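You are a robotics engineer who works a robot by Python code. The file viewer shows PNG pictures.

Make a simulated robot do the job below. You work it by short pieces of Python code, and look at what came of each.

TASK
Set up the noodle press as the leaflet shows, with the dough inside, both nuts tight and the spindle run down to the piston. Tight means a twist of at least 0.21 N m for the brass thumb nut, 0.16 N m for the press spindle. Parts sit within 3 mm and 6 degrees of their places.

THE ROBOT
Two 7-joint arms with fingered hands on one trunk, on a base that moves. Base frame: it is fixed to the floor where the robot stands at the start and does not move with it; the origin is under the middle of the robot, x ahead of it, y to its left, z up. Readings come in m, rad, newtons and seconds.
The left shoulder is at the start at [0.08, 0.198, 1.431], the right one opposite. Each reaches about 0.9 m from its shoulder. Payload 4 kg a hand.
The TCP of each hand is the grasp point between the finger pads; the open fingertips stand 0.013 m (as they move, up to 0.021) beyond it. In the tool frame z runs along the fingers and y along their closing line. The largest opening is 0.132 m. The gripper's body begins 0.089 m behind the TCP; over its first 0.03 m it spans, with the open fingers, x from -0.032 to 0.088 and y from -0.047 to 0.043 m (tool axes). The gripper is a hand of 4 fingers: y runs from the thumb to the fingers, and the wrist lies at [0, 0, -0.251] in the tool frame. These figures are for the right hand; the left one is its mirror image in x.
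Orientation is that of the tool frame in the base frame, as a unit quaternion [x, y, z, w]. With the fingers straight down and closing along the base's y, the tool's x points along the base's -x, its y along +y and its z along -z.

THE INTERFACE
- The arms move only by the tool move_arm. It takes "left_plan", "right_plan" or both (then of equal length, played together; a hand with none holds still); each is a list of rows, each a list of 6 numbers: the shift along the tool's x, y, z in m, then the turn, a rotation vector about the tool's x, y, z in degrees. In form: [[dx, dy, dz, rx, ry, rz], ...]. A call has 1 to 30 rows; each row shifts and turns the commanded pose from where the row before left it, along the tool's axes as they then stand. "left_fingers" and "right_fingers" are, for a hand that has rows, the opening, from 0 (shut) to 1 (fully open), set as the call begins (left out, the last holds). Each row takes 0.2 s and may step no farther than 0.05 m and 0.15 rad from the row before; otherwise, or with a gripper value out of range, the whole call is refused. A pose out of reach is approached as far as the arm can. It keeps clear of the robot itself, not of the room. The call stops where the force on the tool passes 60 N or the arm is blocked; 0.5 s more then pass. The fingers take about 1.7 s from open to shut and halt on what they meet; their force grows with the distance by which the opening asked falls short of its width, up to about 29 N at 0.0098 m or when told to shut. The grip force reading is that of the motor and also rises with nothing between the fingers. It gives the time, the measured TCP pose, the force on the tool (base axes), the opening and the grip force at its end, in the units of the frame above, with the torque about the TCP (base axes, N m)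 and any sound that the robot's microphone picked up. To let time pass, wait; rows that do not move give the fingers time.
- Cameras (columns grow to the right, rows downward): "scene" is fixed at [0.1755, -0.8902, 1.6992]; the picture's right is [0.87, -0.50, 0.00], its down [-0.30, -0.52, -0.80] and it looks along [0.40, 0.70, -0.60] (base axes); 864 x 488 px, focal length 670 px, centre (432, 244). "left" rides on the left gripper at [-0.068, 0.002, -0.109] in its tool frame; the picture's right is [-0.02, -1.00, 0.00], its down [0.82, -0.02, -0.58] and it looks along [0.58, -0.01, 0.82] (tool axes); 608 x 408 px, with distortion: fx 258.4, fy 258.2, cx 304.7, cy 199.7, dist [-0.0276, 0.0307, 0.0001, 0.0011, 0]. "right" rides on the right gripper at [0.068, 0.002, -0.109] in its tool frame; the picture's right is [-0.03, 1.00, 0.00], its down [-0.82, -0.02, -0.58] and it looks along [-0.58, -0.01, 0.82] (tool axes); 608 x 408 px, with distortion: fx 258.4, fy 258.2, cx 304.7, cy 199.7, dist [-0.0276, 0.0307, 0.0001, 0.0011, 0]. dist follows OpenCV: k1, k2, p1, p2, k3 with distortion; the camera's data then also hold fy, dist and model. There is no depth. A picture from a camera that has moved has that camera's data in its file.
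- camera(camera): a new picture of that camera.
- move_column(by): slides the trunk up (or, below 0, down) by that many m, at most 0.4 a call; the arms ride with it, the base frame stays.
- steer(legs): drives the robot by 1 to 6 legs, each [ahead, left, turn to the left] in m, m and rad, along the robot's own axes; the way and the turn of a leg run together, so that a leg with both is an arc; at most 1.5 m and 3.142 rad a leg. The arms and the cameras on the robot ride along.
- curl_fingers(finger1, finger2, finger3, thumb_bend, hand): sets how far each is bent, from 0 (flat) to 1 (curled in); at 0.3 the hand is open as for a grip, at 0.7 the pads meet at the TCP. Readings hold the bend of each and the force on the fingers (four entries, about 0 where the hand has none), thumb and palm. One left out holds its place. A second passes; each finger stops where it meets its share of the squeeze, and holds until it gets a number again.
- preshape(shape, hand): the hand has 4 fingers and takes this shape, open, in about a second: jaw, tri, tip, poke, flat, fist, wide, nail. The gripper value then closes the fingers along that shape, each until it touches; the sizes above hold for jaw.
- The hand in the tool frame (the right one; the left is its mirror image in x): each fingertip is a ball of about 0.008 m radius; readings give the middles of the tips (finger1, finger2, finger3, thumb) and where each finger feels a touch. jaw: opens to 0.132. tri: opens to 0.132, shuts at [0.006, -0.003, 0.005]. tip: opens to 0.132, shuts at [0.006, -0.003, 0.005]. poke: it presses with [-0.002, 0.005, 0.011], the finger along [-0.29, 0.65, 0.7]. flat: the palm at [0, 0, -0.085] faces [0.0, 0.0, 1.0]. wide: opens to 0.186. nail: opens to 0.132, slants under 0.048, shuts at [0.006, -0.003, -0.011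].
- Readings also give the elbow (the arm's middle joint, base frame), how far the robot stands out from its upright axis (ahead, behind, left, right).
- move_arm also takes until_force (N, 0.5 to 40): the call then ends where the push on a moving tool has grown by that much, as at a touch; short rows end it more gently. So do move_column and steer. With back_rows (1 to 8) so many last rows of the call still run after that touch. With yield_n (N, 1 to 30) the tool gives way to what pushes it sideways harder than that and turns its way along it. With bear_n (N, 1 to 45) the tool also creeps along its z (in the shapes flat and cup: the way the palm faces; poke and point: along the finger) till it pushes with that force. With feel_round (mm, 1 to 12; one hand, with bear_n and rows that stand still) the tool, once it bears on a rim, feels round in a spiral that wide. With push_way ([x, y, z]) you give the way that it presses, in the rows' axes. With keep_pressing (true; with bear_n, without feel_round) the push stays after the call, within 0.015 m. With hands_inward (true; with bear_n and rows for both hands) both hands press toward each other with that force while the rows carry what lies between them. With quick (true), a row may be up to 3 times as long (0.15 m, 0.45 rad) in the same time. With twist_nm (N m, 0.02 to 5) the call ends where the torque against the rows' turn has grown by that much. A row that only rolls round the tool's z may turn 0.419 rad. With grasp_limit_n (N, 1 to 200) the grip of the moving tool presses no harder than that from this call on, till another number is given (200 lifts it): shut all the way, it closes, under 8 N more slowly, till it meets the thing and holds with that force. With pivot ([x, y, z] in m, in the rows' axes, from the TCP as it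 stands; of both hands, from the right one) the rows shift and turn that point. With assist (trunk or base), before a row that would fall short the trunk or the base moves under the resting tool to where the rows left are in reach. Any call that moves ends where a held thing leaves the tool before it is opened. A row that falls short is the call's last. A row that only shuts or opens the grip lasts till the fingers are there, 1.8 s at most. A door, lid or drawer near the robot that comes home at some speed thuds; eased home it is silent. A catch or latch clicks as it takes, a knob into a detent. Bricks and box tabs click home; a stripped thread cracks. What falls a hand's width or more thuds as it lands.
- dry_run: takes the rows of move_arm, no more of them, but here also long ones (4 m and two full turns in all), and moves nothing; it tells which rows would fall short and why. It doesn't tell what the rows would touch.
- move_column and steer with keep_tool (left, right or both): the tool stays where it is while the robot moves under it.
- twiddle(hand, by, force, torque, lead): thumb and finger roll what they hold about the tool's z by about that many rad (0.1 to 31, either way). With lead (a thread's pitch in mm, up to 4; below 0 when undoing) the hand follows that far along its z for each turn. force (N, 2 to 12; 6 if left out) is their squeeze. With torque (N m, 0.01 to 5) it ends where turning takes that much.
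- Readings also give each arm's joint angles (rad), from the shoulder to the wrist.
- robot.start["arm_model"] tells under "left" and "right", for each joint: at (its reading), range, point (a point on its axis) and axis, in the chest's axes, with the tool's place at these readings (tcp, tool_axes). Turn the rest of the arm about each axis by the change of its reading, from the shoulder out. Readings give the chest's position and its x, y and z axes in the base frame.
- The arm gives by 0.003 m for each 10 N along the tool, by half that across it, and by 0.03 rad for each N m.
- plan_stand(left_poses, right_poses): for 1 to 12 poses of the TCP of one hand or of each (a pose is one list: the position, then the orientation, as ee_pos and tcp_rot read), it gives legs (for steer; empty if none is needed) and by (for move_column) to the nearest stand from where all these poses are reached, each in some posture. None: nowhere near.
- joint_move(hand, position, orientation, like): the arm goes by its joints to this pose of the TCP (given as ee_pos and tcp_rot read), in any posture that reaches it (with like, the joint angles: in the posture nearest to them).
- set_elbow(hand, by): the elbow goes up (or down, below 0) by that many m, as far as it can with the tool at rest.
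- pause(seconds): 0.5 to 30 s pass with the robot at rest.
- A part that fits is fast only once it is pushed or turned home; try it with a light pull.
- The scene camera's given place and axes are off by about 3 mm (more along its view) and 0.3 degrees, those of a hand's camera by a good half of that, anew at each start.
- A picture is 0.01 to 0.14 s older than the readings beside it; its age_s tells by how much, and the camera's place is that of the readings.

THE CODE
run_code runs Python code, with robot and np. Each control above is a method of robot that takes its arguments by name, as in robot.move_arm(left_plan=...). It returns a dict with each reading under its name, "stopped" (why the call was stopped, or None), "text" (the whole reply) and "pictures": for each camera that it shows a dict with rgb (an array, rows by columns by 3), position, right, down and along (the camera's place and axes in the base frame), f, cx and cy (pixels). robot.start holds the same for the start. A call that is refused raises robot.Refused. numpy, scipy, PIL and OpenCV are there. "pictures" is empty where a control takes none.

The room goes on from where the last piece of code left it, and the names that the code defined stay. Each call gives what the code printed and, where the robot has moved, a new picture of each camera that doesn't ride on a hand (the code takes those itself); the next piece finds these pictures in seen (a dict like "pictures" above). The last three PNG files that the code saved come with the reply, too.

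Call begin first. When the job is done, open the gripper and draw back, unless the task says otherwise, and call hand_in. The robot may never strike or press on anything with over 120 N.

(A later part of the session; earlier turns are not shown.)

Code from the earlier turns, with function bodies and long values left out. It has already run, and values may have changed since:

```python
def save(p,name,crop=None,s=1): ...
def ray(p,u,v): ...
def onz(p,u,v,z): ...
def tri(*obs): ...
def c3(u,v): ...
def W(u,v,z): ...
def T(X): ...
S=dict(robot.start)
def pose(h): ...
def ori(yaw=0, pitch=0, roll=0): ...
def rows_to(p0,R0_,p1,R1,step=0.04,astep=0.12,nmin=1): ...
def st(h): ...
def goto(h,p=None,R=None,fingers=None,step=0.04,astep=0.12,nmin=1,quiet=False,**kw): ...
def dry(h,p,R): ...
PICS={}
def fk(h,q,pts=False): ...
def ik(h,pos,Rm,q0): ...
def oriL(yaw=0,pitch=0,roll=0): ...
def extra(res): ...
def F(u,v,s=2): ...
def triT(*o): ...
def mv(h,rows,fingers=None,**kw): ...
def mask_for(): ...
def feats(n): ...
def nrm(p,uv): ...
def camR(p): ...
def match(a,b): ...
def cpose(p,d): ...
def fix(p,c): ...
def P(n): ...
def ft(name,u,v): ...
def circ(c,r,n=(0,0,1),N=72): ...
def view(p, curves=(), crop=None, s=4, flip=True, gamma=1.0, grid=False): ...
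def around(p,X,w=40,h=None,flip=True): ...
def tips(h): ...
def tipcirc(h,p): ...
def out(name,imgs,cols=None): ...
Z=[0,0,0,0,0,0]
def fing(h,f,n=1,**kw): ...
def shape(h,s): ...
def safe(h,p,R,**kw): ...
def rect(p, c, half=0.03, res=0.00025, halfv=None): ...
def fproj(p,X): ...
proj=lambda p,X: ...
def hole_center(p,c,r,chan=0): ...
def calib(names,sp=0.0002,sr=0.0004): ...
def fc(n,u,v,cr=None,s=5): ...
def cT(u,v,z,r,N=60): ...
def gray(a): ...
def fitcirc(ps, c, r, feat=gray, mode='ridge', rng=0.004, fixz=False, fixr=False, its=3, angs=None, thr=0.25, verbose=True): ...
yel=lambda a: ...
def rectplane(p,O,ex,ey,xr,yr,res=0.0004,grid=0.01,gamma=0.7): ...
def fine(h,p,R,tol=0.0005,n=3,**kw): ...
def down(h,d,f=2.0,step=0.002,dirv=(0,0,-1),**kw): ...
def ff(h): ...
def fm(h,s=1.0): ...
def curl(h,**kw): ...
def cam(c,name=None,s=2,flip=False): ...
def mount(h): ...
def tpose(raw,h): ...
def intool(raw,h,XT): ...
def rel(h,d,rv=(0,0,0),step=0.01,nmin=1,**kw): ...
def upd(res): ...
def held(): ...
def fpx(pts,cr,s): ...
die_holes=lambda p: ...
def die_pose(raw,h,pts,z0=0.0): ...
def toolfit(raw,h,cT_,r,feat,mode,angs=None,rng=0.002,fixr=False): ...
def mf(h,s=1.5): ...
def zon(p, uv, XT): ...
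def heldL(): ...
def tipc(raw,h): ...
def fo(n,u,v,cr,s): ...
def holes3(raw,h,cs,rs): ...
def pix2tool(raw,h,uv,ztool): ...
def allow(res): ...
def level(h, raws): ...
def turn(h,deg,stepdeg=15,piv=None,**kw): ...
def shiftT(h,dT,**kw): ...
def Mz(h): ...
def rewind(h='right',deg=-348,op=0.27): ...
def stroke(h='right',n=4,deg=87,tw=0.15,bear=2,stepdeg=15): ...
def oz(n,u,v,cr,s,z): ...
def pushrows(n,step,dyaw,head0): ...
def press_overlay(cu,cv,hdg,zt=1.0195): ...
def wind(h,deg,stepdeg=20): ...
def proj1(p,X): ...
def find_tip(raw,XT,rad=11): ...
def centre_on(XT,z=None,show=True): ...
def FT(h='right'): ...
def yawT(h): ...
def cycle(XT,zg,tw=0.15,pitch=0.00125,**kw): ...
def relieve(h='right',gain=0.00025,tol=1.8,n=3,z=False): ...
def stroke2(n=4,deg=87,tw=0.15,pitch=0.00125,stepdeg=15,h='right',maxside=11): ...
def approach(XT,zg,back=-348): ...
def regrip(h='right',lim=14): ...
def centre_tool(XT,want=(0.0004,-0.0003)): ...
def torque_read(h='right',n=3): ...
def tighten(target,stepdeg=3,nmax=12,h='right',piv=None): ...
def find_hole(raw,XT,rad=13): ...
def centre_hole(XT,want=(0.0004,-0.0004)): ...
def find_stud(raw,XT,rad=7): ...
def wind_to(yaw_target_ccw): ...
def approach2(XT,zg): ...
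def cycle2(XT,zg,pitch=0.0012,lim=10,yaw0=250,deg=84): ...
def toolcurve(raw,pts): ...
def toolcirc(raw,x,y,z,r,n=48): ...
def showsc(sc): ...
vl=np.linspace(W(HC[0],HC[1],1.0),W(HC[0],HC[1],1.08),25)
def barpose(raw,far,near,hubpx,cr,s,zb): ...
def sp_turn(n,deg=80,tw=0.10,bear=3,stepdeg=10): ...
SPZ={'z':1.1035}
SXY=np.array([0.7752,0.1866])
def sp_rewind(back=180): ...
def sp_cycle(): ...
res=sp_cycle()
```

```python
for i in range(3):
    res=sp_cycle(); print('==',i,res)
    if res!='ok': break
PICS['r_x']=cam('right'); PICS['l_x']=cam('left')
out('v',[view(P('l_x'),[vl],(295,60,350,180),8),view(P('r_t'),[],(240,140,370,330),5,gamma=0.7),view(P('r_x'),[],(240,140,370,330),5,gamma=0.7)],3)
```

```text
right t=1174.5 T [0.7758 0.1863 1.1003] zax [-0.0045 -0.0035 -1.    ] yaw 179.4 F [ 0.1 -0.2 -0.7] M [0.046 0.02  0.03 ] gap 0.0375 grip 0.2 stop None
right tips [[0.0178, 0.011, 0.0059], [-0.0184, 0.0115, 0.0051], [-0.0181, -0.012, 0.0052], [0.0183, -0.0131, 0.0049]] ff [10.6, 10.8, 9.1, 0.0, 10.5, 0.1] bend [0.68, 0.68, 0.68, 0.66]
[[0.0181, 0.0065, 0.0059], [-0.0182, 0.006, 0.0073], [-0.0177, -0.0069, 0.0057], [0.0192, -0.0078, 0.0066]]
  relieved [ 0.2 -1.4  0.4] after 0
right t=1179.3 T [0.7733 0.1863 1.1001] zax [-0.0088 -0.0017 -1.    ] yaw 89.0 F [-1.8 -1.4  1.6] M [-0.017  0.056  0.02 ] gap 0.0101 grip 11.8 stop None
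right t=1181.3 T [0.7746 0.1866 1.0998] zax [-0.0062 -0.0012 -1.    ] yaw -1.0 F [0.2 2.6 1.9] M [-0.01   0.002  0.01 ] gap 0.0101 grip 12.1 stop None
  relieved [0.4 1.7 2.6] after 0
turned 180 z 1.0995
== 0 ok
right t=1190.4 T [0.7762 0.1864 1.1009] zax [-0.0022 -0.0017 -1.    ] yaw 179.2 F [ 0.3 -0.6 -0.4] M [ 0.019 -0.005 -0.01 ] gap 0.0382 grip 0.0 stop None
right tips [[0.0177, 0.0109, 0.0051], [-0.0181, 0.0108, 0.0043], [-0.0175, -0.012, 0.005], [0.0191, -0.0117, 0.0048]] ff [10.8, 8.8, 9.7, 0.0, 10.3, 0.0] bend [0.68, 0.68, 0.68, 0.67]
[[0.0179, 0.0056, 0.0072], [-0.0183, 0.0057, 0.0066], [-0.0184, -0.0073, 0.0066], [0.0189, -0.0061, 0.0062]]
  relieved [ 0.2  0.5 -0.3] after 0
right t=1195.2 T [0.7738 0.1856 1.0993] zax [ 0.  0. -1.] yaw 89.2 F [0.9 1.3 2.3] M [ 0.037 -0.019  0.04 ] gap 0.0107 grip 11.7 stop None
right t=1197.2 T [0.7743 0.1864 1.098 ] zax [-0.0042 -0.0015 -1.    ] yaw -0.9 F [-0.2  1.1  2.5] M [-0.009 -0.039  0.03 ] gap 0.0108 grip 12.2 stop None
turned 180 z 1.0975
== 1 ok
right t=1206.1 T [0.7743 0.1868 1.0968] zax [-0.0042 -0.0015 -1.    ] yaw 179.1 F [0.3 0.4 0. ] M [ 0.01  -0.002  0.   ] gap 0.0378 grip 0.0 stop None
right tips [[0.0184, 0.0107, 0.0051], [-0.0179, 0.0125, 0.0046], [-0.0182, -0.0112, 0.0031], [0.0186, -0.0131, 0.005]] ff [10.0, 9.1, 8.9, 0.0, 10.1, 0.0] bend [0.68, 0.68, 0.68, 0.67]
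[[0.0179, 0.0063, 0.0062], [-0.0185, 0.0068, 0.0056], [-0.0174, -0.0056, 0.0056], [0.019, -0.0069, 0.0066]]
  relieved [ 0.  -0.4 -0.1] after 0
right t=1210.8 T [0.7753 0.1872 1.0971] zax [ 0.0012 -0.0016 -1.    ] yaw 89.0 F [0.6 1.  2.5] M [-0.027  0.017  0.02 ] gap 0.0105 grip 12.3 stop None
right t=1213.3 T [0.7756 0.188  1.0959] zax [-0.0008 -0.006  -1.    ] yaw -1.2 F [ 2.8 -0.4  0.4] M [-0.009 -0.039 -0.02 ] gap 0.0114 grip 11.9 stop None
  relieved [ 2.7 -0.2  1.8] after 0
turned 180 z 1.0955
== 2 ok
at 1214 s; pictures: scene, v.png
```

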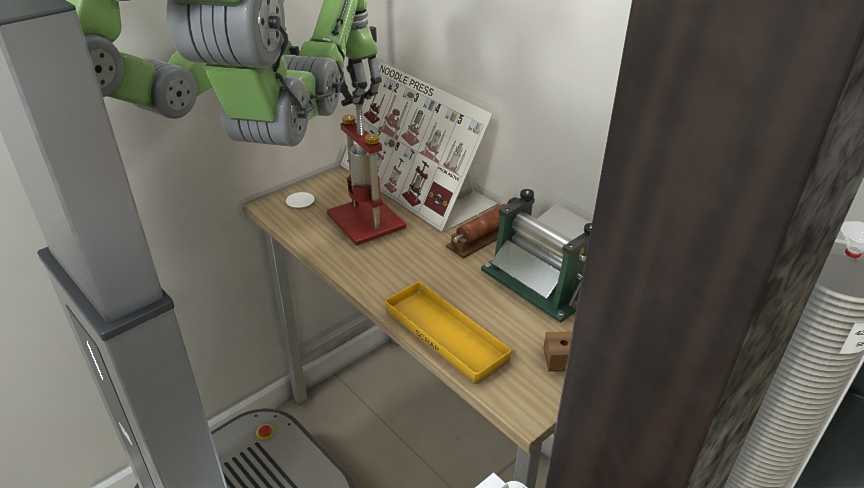

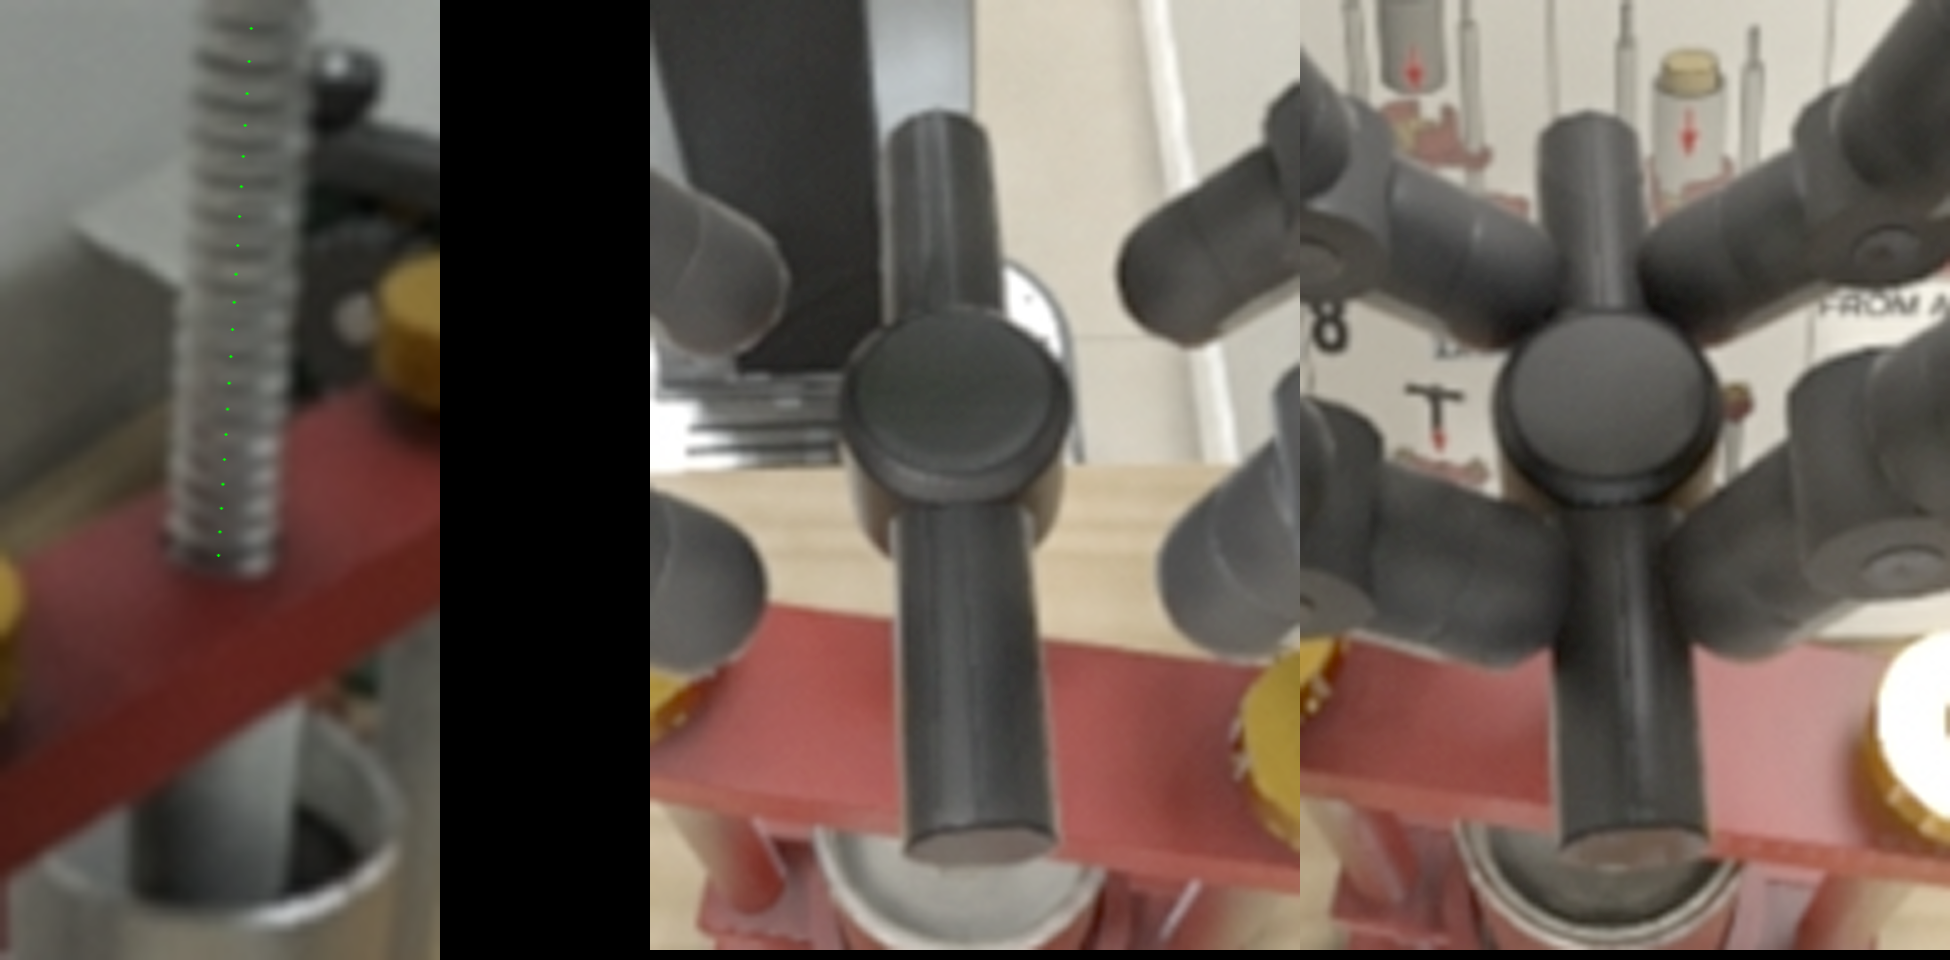

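```python
def sp_cycle():
    res=sp_rewind()
    if res!='ok': return res
    y0=yawT('right')
    res=sp_turn(2,90,tw=0.09,bear=2.5,stepdeg=7.5)
    turned=(y0-yawT('right'))%360
    SPZ['z']-=0.004*turned/360
    print('turned',round(turned),'z',round(SPZ['z'],4), torque_read(n=2))
    return res
for i in range(3):
    res=sp_cycle(); print('==',i,res)
    if res!='ok' or S['right_moment'][2]>0.09: break
PICS['r_x']=cam('right'); PICS['l_x']=cam('left')
out('v',[view(P('l_x'),[vl],(295,60,350,180),8),view(P('r_t'),[],(240,140,370,330),5,gamma=0.7),view(P('r_x'),[],(240,140,370,330),5,gamma=0.7)],3)
```

```text
right t=1224.3 T [0.7763 0.1875 1.0958] zax [-0.003  -0.0077 -1.    ] yaw 179.0 F [ 0.5 -0.2  0.1] M [0.012 0.007 0.01 ] gap 0.0377 grip 0.0 stop None
right tips [[0.0179, 0.0111, 0.0044], [-0.0184, 0.012, 0.0041], [-0.0179, -0.0114, 0.0034], [0.0185, -0.0124, 0.0043]] ff [9.8, 8.5, 7.9, 0.0, 9.3, 0.1] bend [0.68, 0.68, 0.69, 0.67]
[[0.0178, 0.007, 0.006], [-0.0187, 0.0073, 0.0058], [-0.018, -0.0059, 0.0052], [0.0189, -0.0066, 0.006]]
  relieved [-0.2 -1.7 -0.2] after 0
right t=1229.7 T [0.7754 0.1864 1.0956] zax [-0.0032 -0.0025 -1.    ] yaw 89.3 F [ 0.2 -3.1  2.1] M [-0.024 -0.015  0.06 ] gap 0.0116 grip 11.9 stop None
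  relieved [-0.2 -2.6  2.6] after 0
right t=1233.7 T [0.7754 0.1864 1.0951] zax [-0.005  -0.0074 -1.    ] yaw -0.8 F [1.2 1.  2.4] M [-0.005 -0.019  0.03 ] gap 0.011 grip 12.4 stop None
turned 180 z 1.0935 (0.05, [0.05, 0.05])
== 0 ok
right t=1244.3 T [0.7743 0.1858 1.0953] zax [-0.001  -0.0079 -1.    ] yaw 178.9 F [ 1.1 -0.3  0.4] M [ 0.01  -0.002 -0.05 ] gap 0.0357 grip 0.0 stop None
right tips [[0.0178, 0.0121, 0.0035], [-0.0178, 0.0118, 0.005], [-0.0177, -0.0125, 0.0036], [0.0181, -0.0105, 0.0052]] ff [7.9, 11.2, 9.9, 0.1, 9.4, 0.0] bend [0.68, 0.68, 0.68, 0.67]
[[0.0183, 0.0073, 0.0065], [-0.0185, 0.0064, 0.0068], [-0.018, -0.0067, 0.0064], [0.0183, -0.0058, 0.0075]]
  relieved [-1.   0.4  1.4] after 0
right t=1249.4 T [0.7748 0.1861 1.0941] zax [ 0.0012 -0.0016 -1.    ] yaw 89.2 F [1.7 2.2 1.3] M [-0.032 -0.003  0.03 ] gap 0.0085 grip 12.2 stop None
  relieved [0.4 1.2 3. ] after 0
right t=1252.7 T [0.7742 0.1867 1.0927] zax [-0.0047 -0.0055 -1.    ] yaw -0.6 F [-0.7  1.1  2.7] M [-0.032 -0.003  0.   ] gap 0.0101 grip 5.7 stop None
turned 180 z 1.0915 (0.03, [0.02, 0.04])
== 1 ok
right t=1262.3 T [0.7741 0.1871 1.0923] zax [-0.0062 -0.0012 -1.    ] yaw 178.9 F [-0.5  0.3 -0.2] M [ 0.029 -0.007  0.01 ] gap 0.0358 grip 0.1 stop None
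right tips [[0.018, 0.0117, 0.0047], [-0.0174, 0.011, 0.004], [-0.0176, -0.0106, 0.0035], [0.0182, -0.0105, 0.004]] ff [10.2, 8.1, 9.2, 0.0, 8.9, 0.1] bend [0.68, 0.68, 0.68, 0.67]
[[0.0178, 0.0069, 0.0065], [-0.0176, 0.006, 0.006], [-0.0179, -0.006, 0.0062], [0.0186, -0.0059, 0.0065]]
  relieved [-0.6 -0.3  0. ] after 0
right t=1267.9 T [0.7744 0.1854 1.0908] zax [-0.0024  0.0032 -1.    ] yaw 89.0 F [0.5 0.8 2.6] M [0.022 0.005 0.02 ] gap 0.0112 grip 12.1 stop None
right t=1270.7 T [0.7744 0.1852 1.0904] zax [ 0.0012 -0.0062 -1.    ] yaw -0.8 F [ 1.5 -0.8  0.7] M [ 0.007 -0.012  0.01 ] gap 0.0111 grip 11.8 stop None
turned 180 z 1.0895 (-0.01, [-0.02, 0.0])
== 2 ok
at 1272 s; pictures: scene, v.png
```

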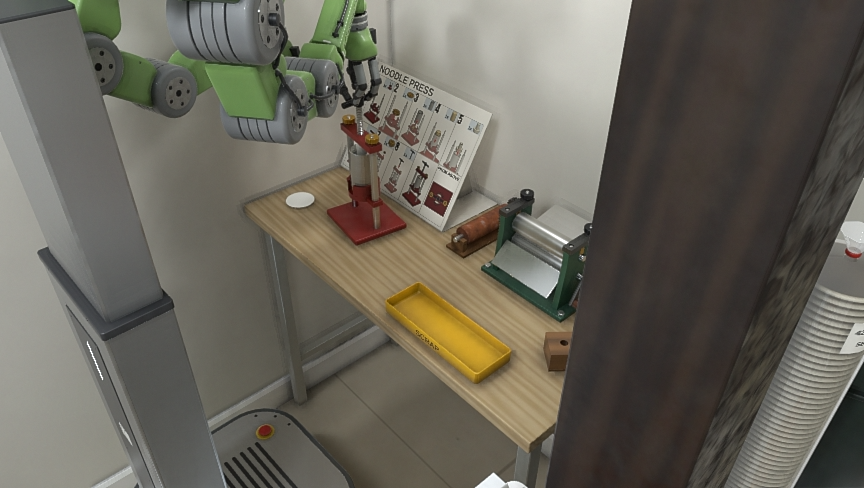

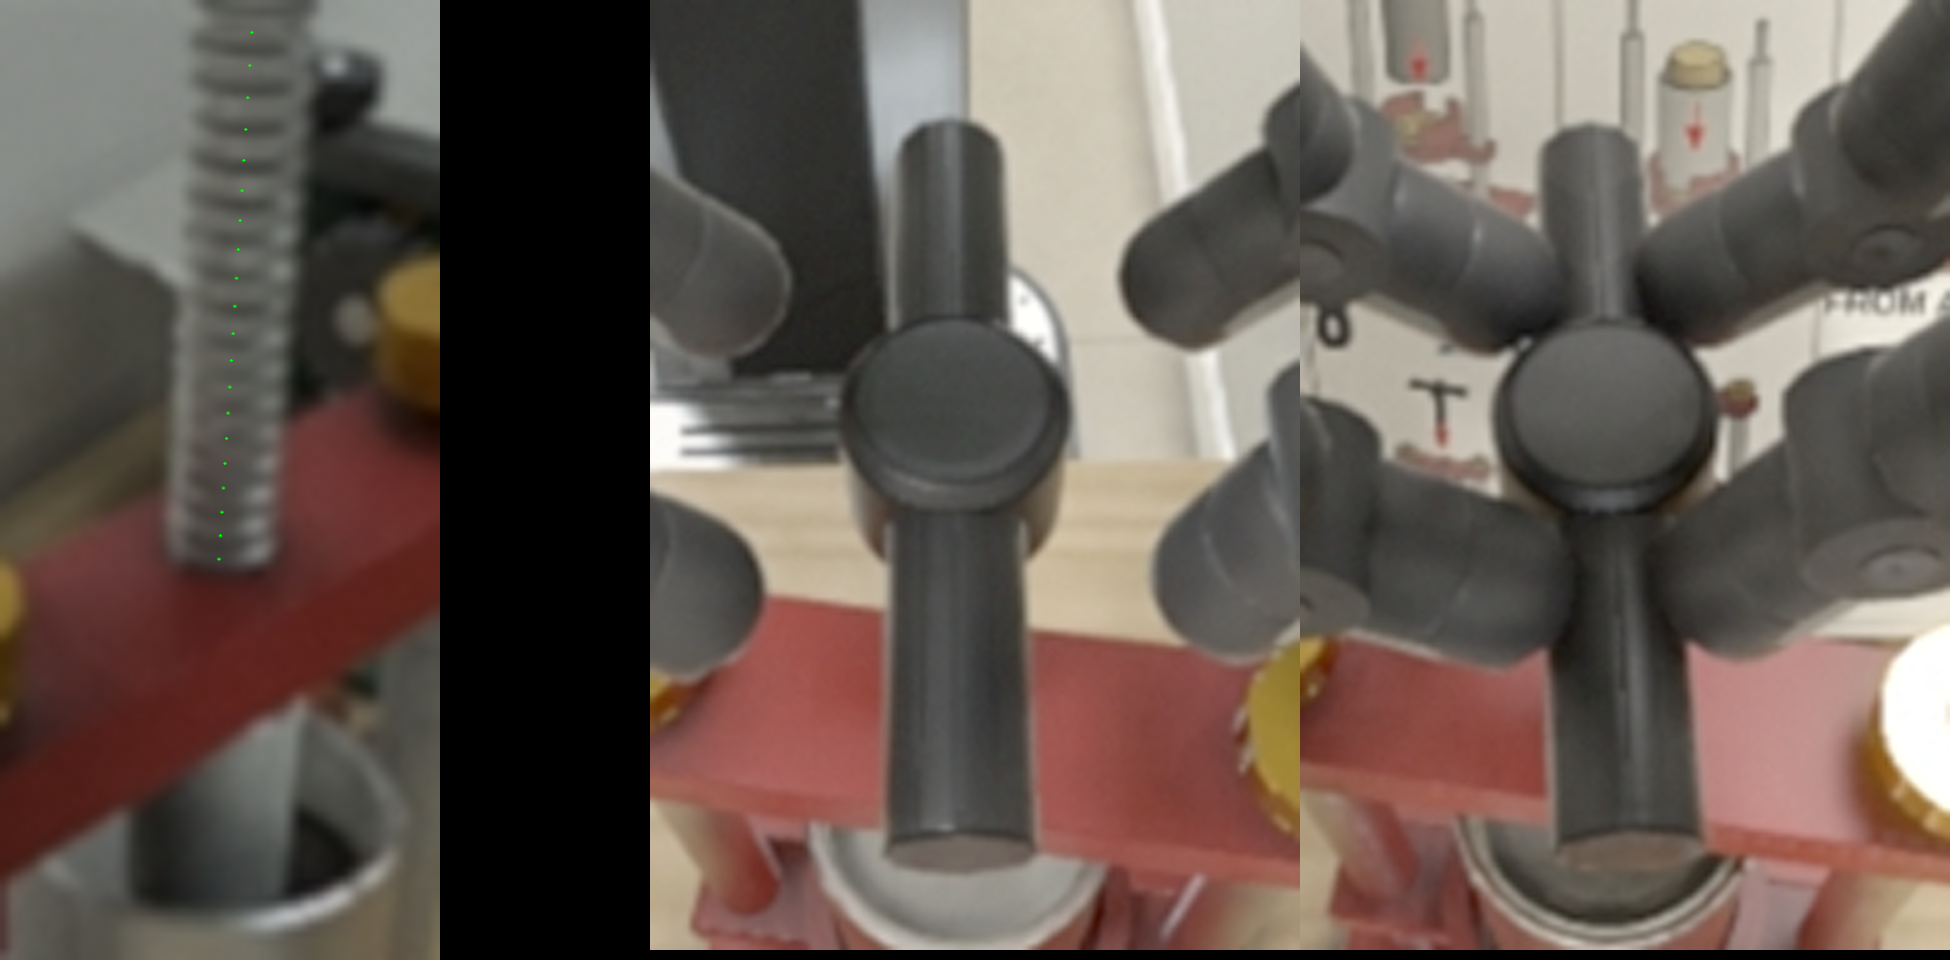

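```python
SPZ['z']-=0.0012
for i in range(2):
    res=sp_cycle(); print('==',i,res)
    if res!='ok' or S['right_moment'][2]>0.09: break
ff('right')
PICS['r_x']=cam('right'); PICS['l_x']=cam('left')
out('v',[view(P('l_x'),[vl],(295,60,350,180),8),view(P('r_t'),[],(240,140,370,330),5,gamma=0.7),view(P('r_x'),[],(240,140,370,330),5,gamma=0.7)],3)
```

```text
right t=1280.9 T [0.774  0.1864 1.0875] zax [-0.0027 -0.0057 -1.    ] yaw 179.4 F [0.6 0.1 0.4] M [-0.015  0.024  0.   ] gap 0.038 grip 0.1 stop None
right tips [[0.0184, 0.0118, 0.0047], [-0.0187, 0.0128, 0.0049], [-0.0176, -0.0121, 0.0046], [0.0179, -0.0124, 0.0049]] ff [10.9, 10.0, 9.7, 0.0, 9.9, 0.0] bend [0.68, 0.67, 0.68, 0.67]
[[0.0181, 0.0069, 0.0052], [-0.0188, 0.0077, 0.0055], [-0.0174, -0.0059, 0.005], [0.0179, -0.0083, 0.0052]]
  relieved [-1.2 -1.1  0.3] after 0
right t=1286.9 T [0.7743 0.1865 1.0843] zax [-0.0032 -0.0025 -1.    ] yaw 89.3 F [0.2 0.5 1.5] M [ 0.07  -0.007  0.05 ] gap 0.0112 grip 12.0 stop None
right t=1289.8 T [0.7753 0.1864 1.0843] zax [-0.0005 -0.004  -1.    ] yaw -0.9 F [-0.1 -0.5  2.9] M [-0.003  0.032  0.05 ] gap 0.0111 grip 12.1 stop None
turned 180 z 1.0863 (0.0, [0.01, -0.01])
== 0 ok
right t=1300.3 T [0.7767 0.1862 1.0863] zax [-0.0065 -0.0032 -1.    ] yaw 179.1 F [ 1.1 -0.3  0.8] M [-0.009 -0.039 -0.01 ] gap 0.0375 grip 0.0 stop None
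right tips [[0.0186, 0.0113, 0.0043], [-0.018, 0.0127, 0.0032], [-0.0184, -0.0118, 0.0037], [0.0173, -0.0124, 0.0053]] ff [9.7, 9.8, 9.2, 0.1, 11.0, 0.0] bend [0.68, 0.68, 0.68, 0.67]
[[0.0179, 0.0067, 0.0049], [-0.0187, 0.0069, 0.0047], [-0.0176, -0.0058, 0.0049], [0.0183, -0.0071, 0.0055]]
  relieved [0.3 0.9 0.5] after 0
right t=1306.0 T [0.7754 0.1853 1.0839] zax [-0.006  -0.0021 -1.    ] yaw 89.2 F [-1.4 -1.6  1.5] M [0.036 0.022 0.02 ] gap 0.0117 grip 12.1 stop None
  >> ['stopped in row 5 (right hand): the torque grew by the amount asked; the commanded pose is now the measured one']
right t=1307.3 T [0.7749 0.1854 1.084 ] zax [-0.0088 -0.0047 -1.    ] yaw 69.7 F [-2.6 -0.5  0.2] M [ 0.041  0.    -0.25 ] gap 0.0114 grip 11.9 stop stopped in row 5 (right hand): the torque grew by the amount asked; the commanded pose is now the measured one
turned 109 z 1.0851 (-0.225, [-0.22, -0.23])
== 1 stop
right tips [[0.0173, 0.0133, 0.0049], [-0.0185, 0.0113, 0.0043], [-0.0178, -0.013, 0.0049], [0.0179, -0.0106, 0.0038]] ff [12.1, 8.2, 11.0, 0.0, 7.8, 0.1] bend [0.67, 0.68, 0.67, 0.67]
at 1308 s; pictures: scene, v.png
```

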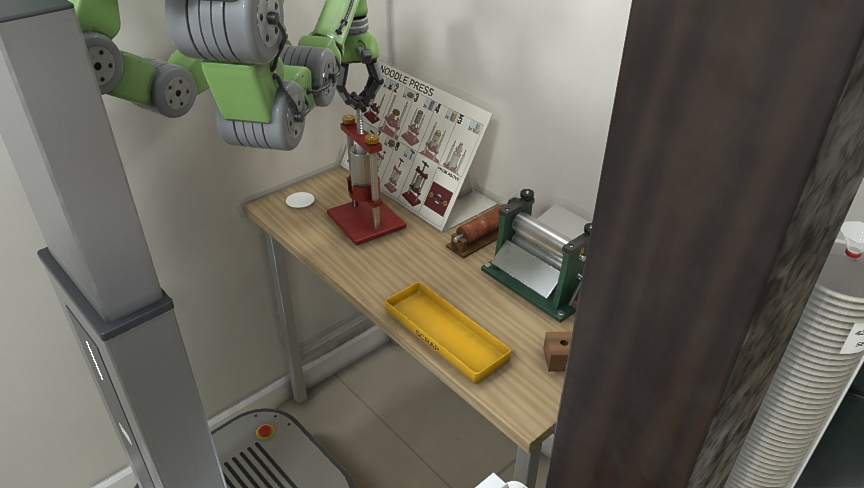

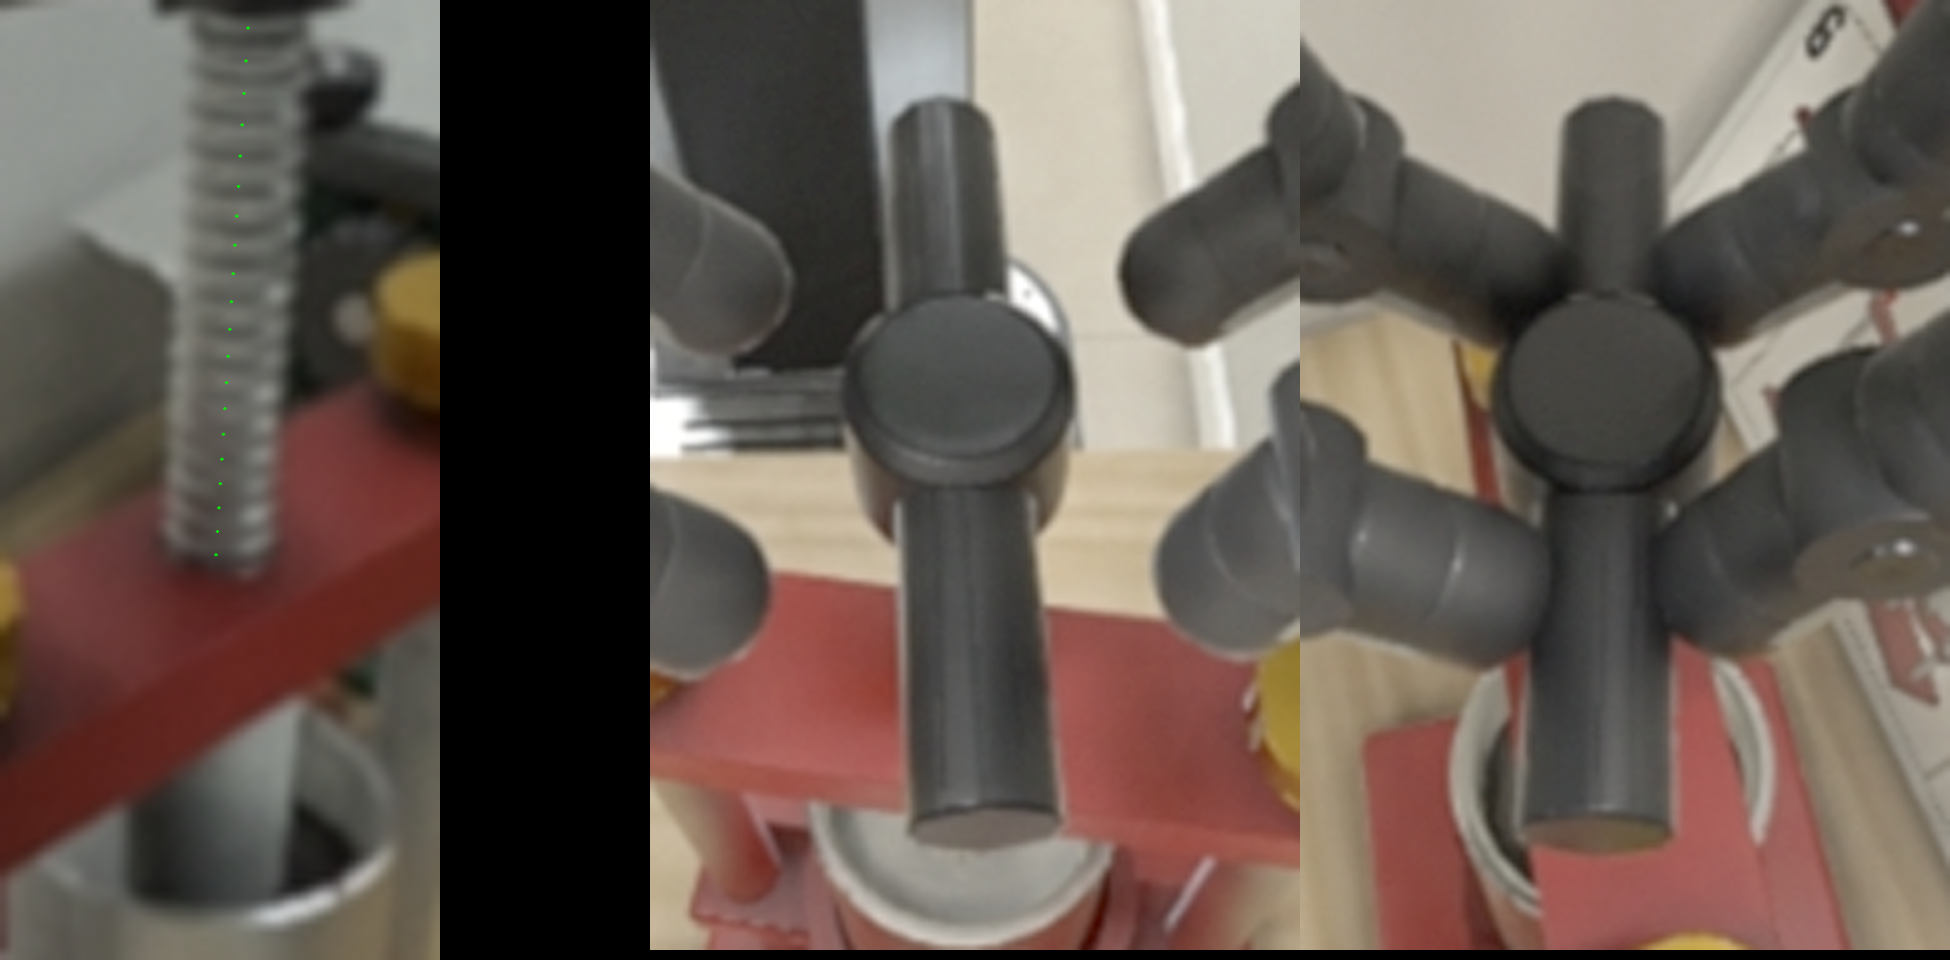

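```python
m=tighten(0.26,2,16)
ff('right'); print(S.get('right_touch'))
PICS['r_x']=cam('right'); PICS['l_x']=cam('left')
out('v',[view(P('l_x'),[vl],(280,60,365,250),5),view(P('r_x'),[],(240,140,370,330),5,gamma=0.7)],2)
```

```text
0 yaw 68.2 Mz [-0.06, -0.02] F [-1.5 -1.6  1.4] ff [11.6, 10.4, 10.9, 0.1, 10.3, 0.0] []
1 yaw 66.3 Mz [0.07, 0.08] F [-1.9 -1.9  2.1] ff [10.1, 11.5, 9.4, 0.0, 11.3, 0.0] []
2 yaw 64.3 Mz [0.21, 0.19] F [-1.3 -0.8  2. ] ff [8.7, 12.4, 8.4, 0.0, 12.1, 0.1] []
3 yaw 62.4 Mz [0.28, 0.26] F [-2.1 -1.6  2. ] ff [8.1, 13.2, 7.7, 0.1, 12.8, 0.1] []
right tips [[0.018, 0.0114, 0.0038], [-0.0173, 0.014, 0.0053], [-0.0184, -0.0099, 0.0043], [0.0175, -0.0125, 0.0041]] ff [8.1, 13.2, 7.7, 0.1, 12.8, 0.1] bend [0.69, 0.67, 0.69, 0.66]
[[0.018, 0.0054, 0.0051], [-0.0187, 0.0091, 0.0059], [-0.0176, -0.0054, 0.0049], [0.0174, -0.0082, 0.0056]]
at 1315 s; pictures: scene, v.png
```

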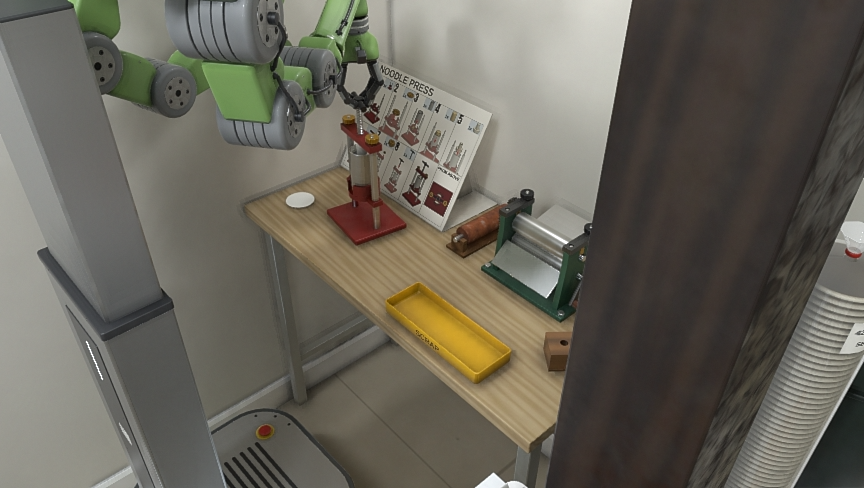

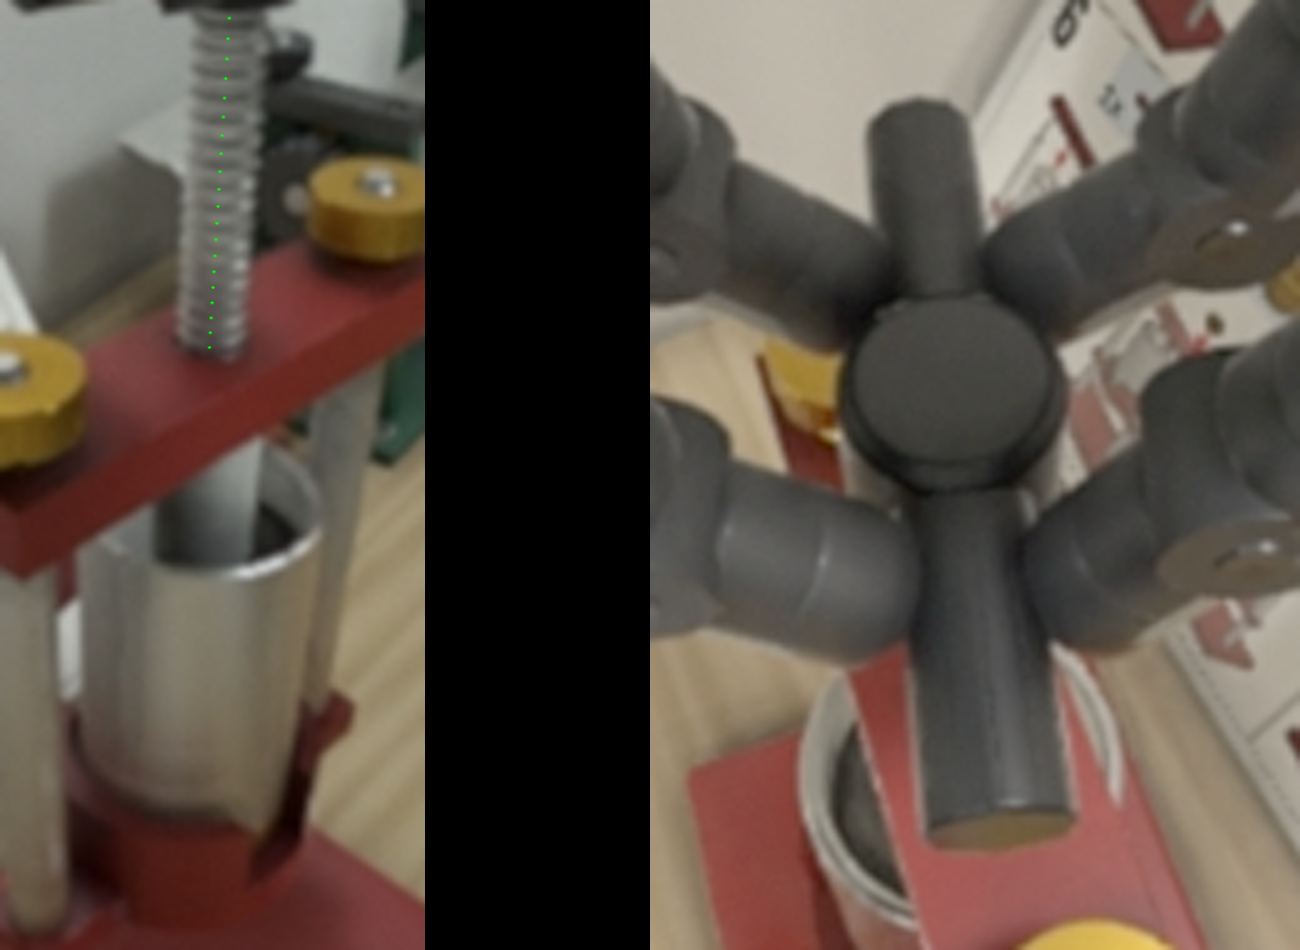

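```python
mv('right',[[0,0,0,0,0,-3],Z],None); print(torque_read(n=2))
mv('right',[Z]*2,0.35); ff('right')
mv('right',[[0,0,-0.005,0,0,0]]*7+[Z],None); st('right')
PICS['r_y']=cam('right','ry',flip=True)
for p,o in [((0.69,0.06,1.06),(55,35)),((0.66,0.13,1.0),(20,45)),((0.70,0.04,0.99),(60,55)),((0.66,0.17,0.96),(5,50))]:
    print(p,o,str(dry('right',W(*p),ori(*o))).split('\n')[0][:200])
```

```text
(0.07, [0.07, 0.07])
right tips [[0.0179, 0.0313, 0.0041], [-0.0188, 0.0312, 0.0052], [-0.0182, -0.0313, 0.0058], [0.018, -0.032, 0.0052]] ff [0.1, 0.0, 0.1, 0.0, 0.1, 0.0] bend [0.56, 0.56, 0.56, 0.56]
right t=1319.5 T [0.7763 0.1866 1.1191] zax [-0.0072 -0.0035 -1.    ] yaw 64.9 F [ 0.1 -0.3 -0.4] M [-0.014 -0.017  0.02 ] gap 0.0475 grip 0.0 stop None
(0.69, 0.06, 1.06) (55, 35) every row is in reach
(0.66, 0.13, 1.0) (20, 45) every row is in reach
(0.7, 0.04, 0.99) (60, 55) right hand would fall short: row 4, 5 (row 4: joint 5 at its end (1 is at the shoulder); short by 0.036 m and 0.175 rad; another posture of the arm reaches the last pose; with assist the robot looks f
(0.66, 0.17, 0.96) (5, 50) every row is in reach
at 1320 s; pictures: scene, ry.png
```

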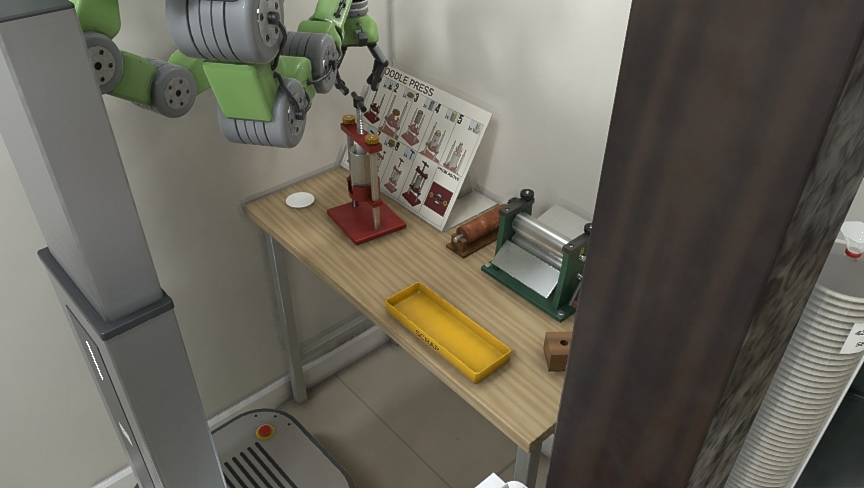

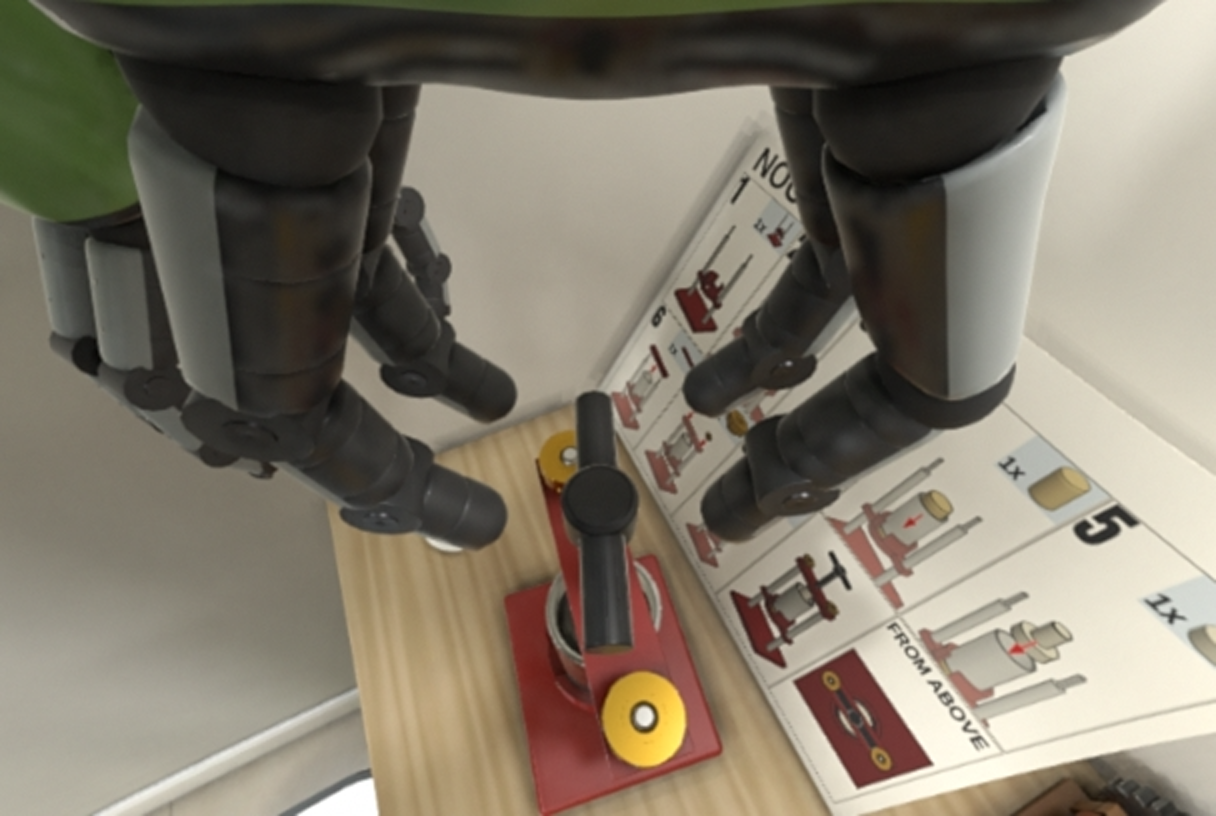

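```python
safe('left',W(0.69,0.336,0.90),oriL(-45,5),step=0.025)
safe('left',W(0.62,0.337,0.87),oriL(-25,5),step=0.02)
safe('right',W(0.77,0.08,1.12),ori(40,0),step=0.025)
safe('right',W(0.70,0.06,1.05),ori(20,15),step=0.025,fingers=0.6)
if not S['stopped']: safe('right',W(0.67,0.12,0.965),ori(15,50),step=0.02)
print(S['stands out'])
PICS['r_z']=cam('right','rz',flip=True)
```

```text
left t=1321.9 T [0.6908 0.335  0.9008] zax [ 0.0615 -0.062  -0.9962] yaw 134.9 F [ 0.5  0.3 -0.1] M [ 0.    0.   -0.02] gap 0.0911 grip 0.2 stop None
left t=1323.2 T [0.6181 0.3369 0.873 ] zax [ 0.0778 -0.044  -0.996 ] yaw 155.1 F [ 0.5 -0.1 -0.6] M [ 0.007 -0.012  0.03 ] gap 0.0911 grip 0.1 stop None
right t=1324.8 T [0.7698 0.0785 1.1206] zax [ 0.0063 -0.0006 -1.    ] yaw 40.2 F [ 0.6 -0.6  0.8] M [-0.012 -0.007  0.01 ] gap 0.0475 grip 0.1 stop None
right t=1327.0 T [0.701  0.0617 1.0506] zax [ 0.2393  0.0871 -0.967 ] yaw 20.0 F [-0.1  0.4 -0.2] M [ 0.01  -0.002 -0.01 ] gap 0.0767 grip 0.1 stop None
right t=1328.7 T [0.668  0.1184 0.9648] zax [ 0.7412  0.1928 -0.643 ] yaw 14.8 F [-0.   0.4  1. ] M [ 0.007 -0.012 -0.01 ] gap 0.0768 grip 0.0 stop None
[0.438, 0.275, 0.34, 0.362]
at 1329 s; pictures: scene, rz.png
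```

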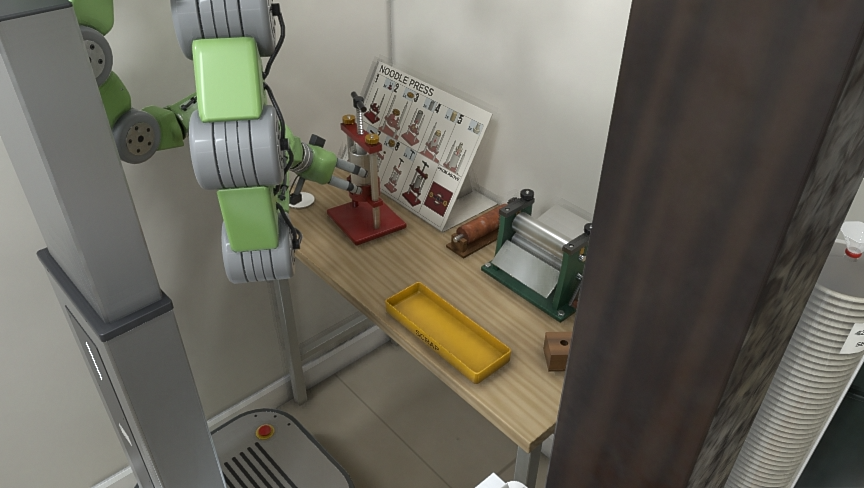

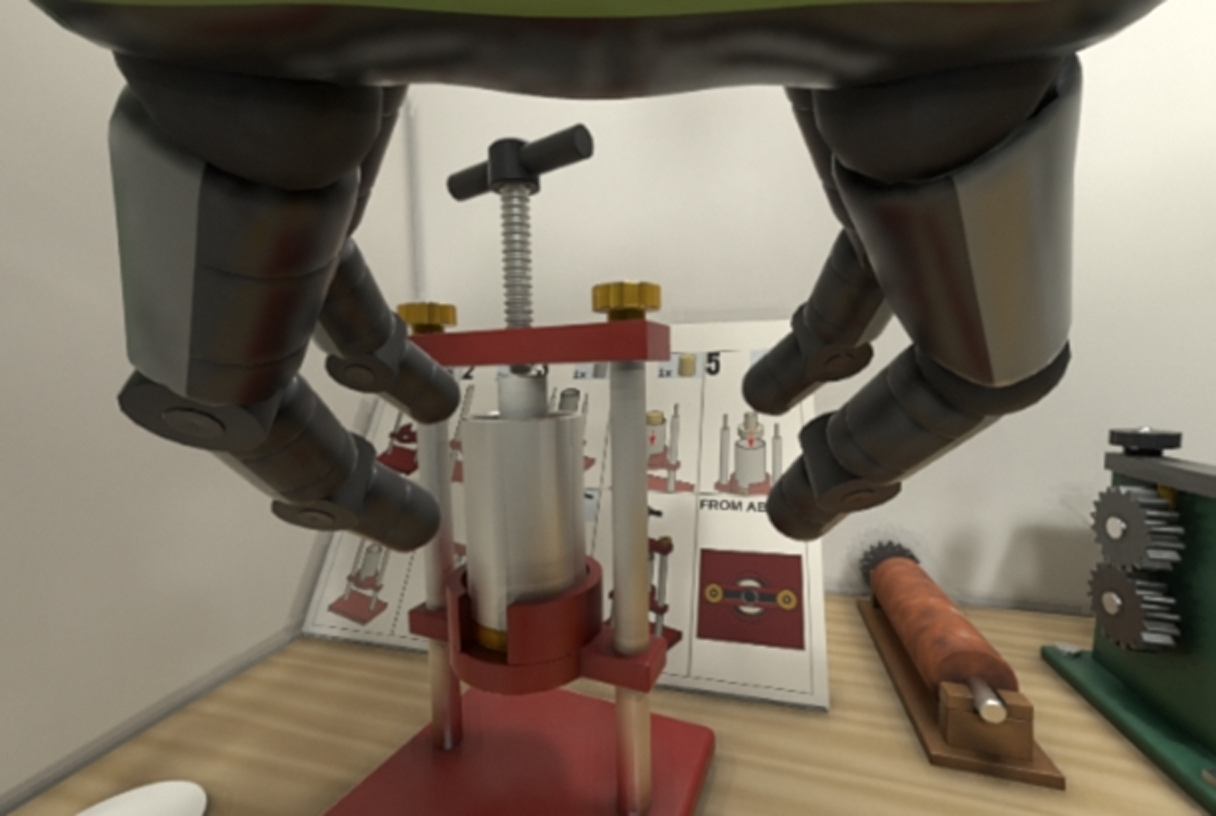

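```python
safe('right',W(0.685,0.165,0.972),ori(3,50),step=0.015)
PICS['r_z2']=cam('right'); PICS['l_z']=cam('left')
out('v',[view(P('r_z2'),[],(205,130,385,230),10)])
out('w',[view(P('r_z2'),[],(235,200,365,370),5.5),view(P('l_z'),[],(300,45,440,125),7)],2)
```

```text
right t=1330.1 T [0.6847 0.1658 0.9725] zax [ 0.7674  0.0457 -0.6395] yaw 3.2 F [-0.5  0.  -0.9] M [ 0.017 -0.014  0.05 ] gap 0.0768 grip 0.0 stop None
at 1330 s; pictures: scene, v.png, w.png
```

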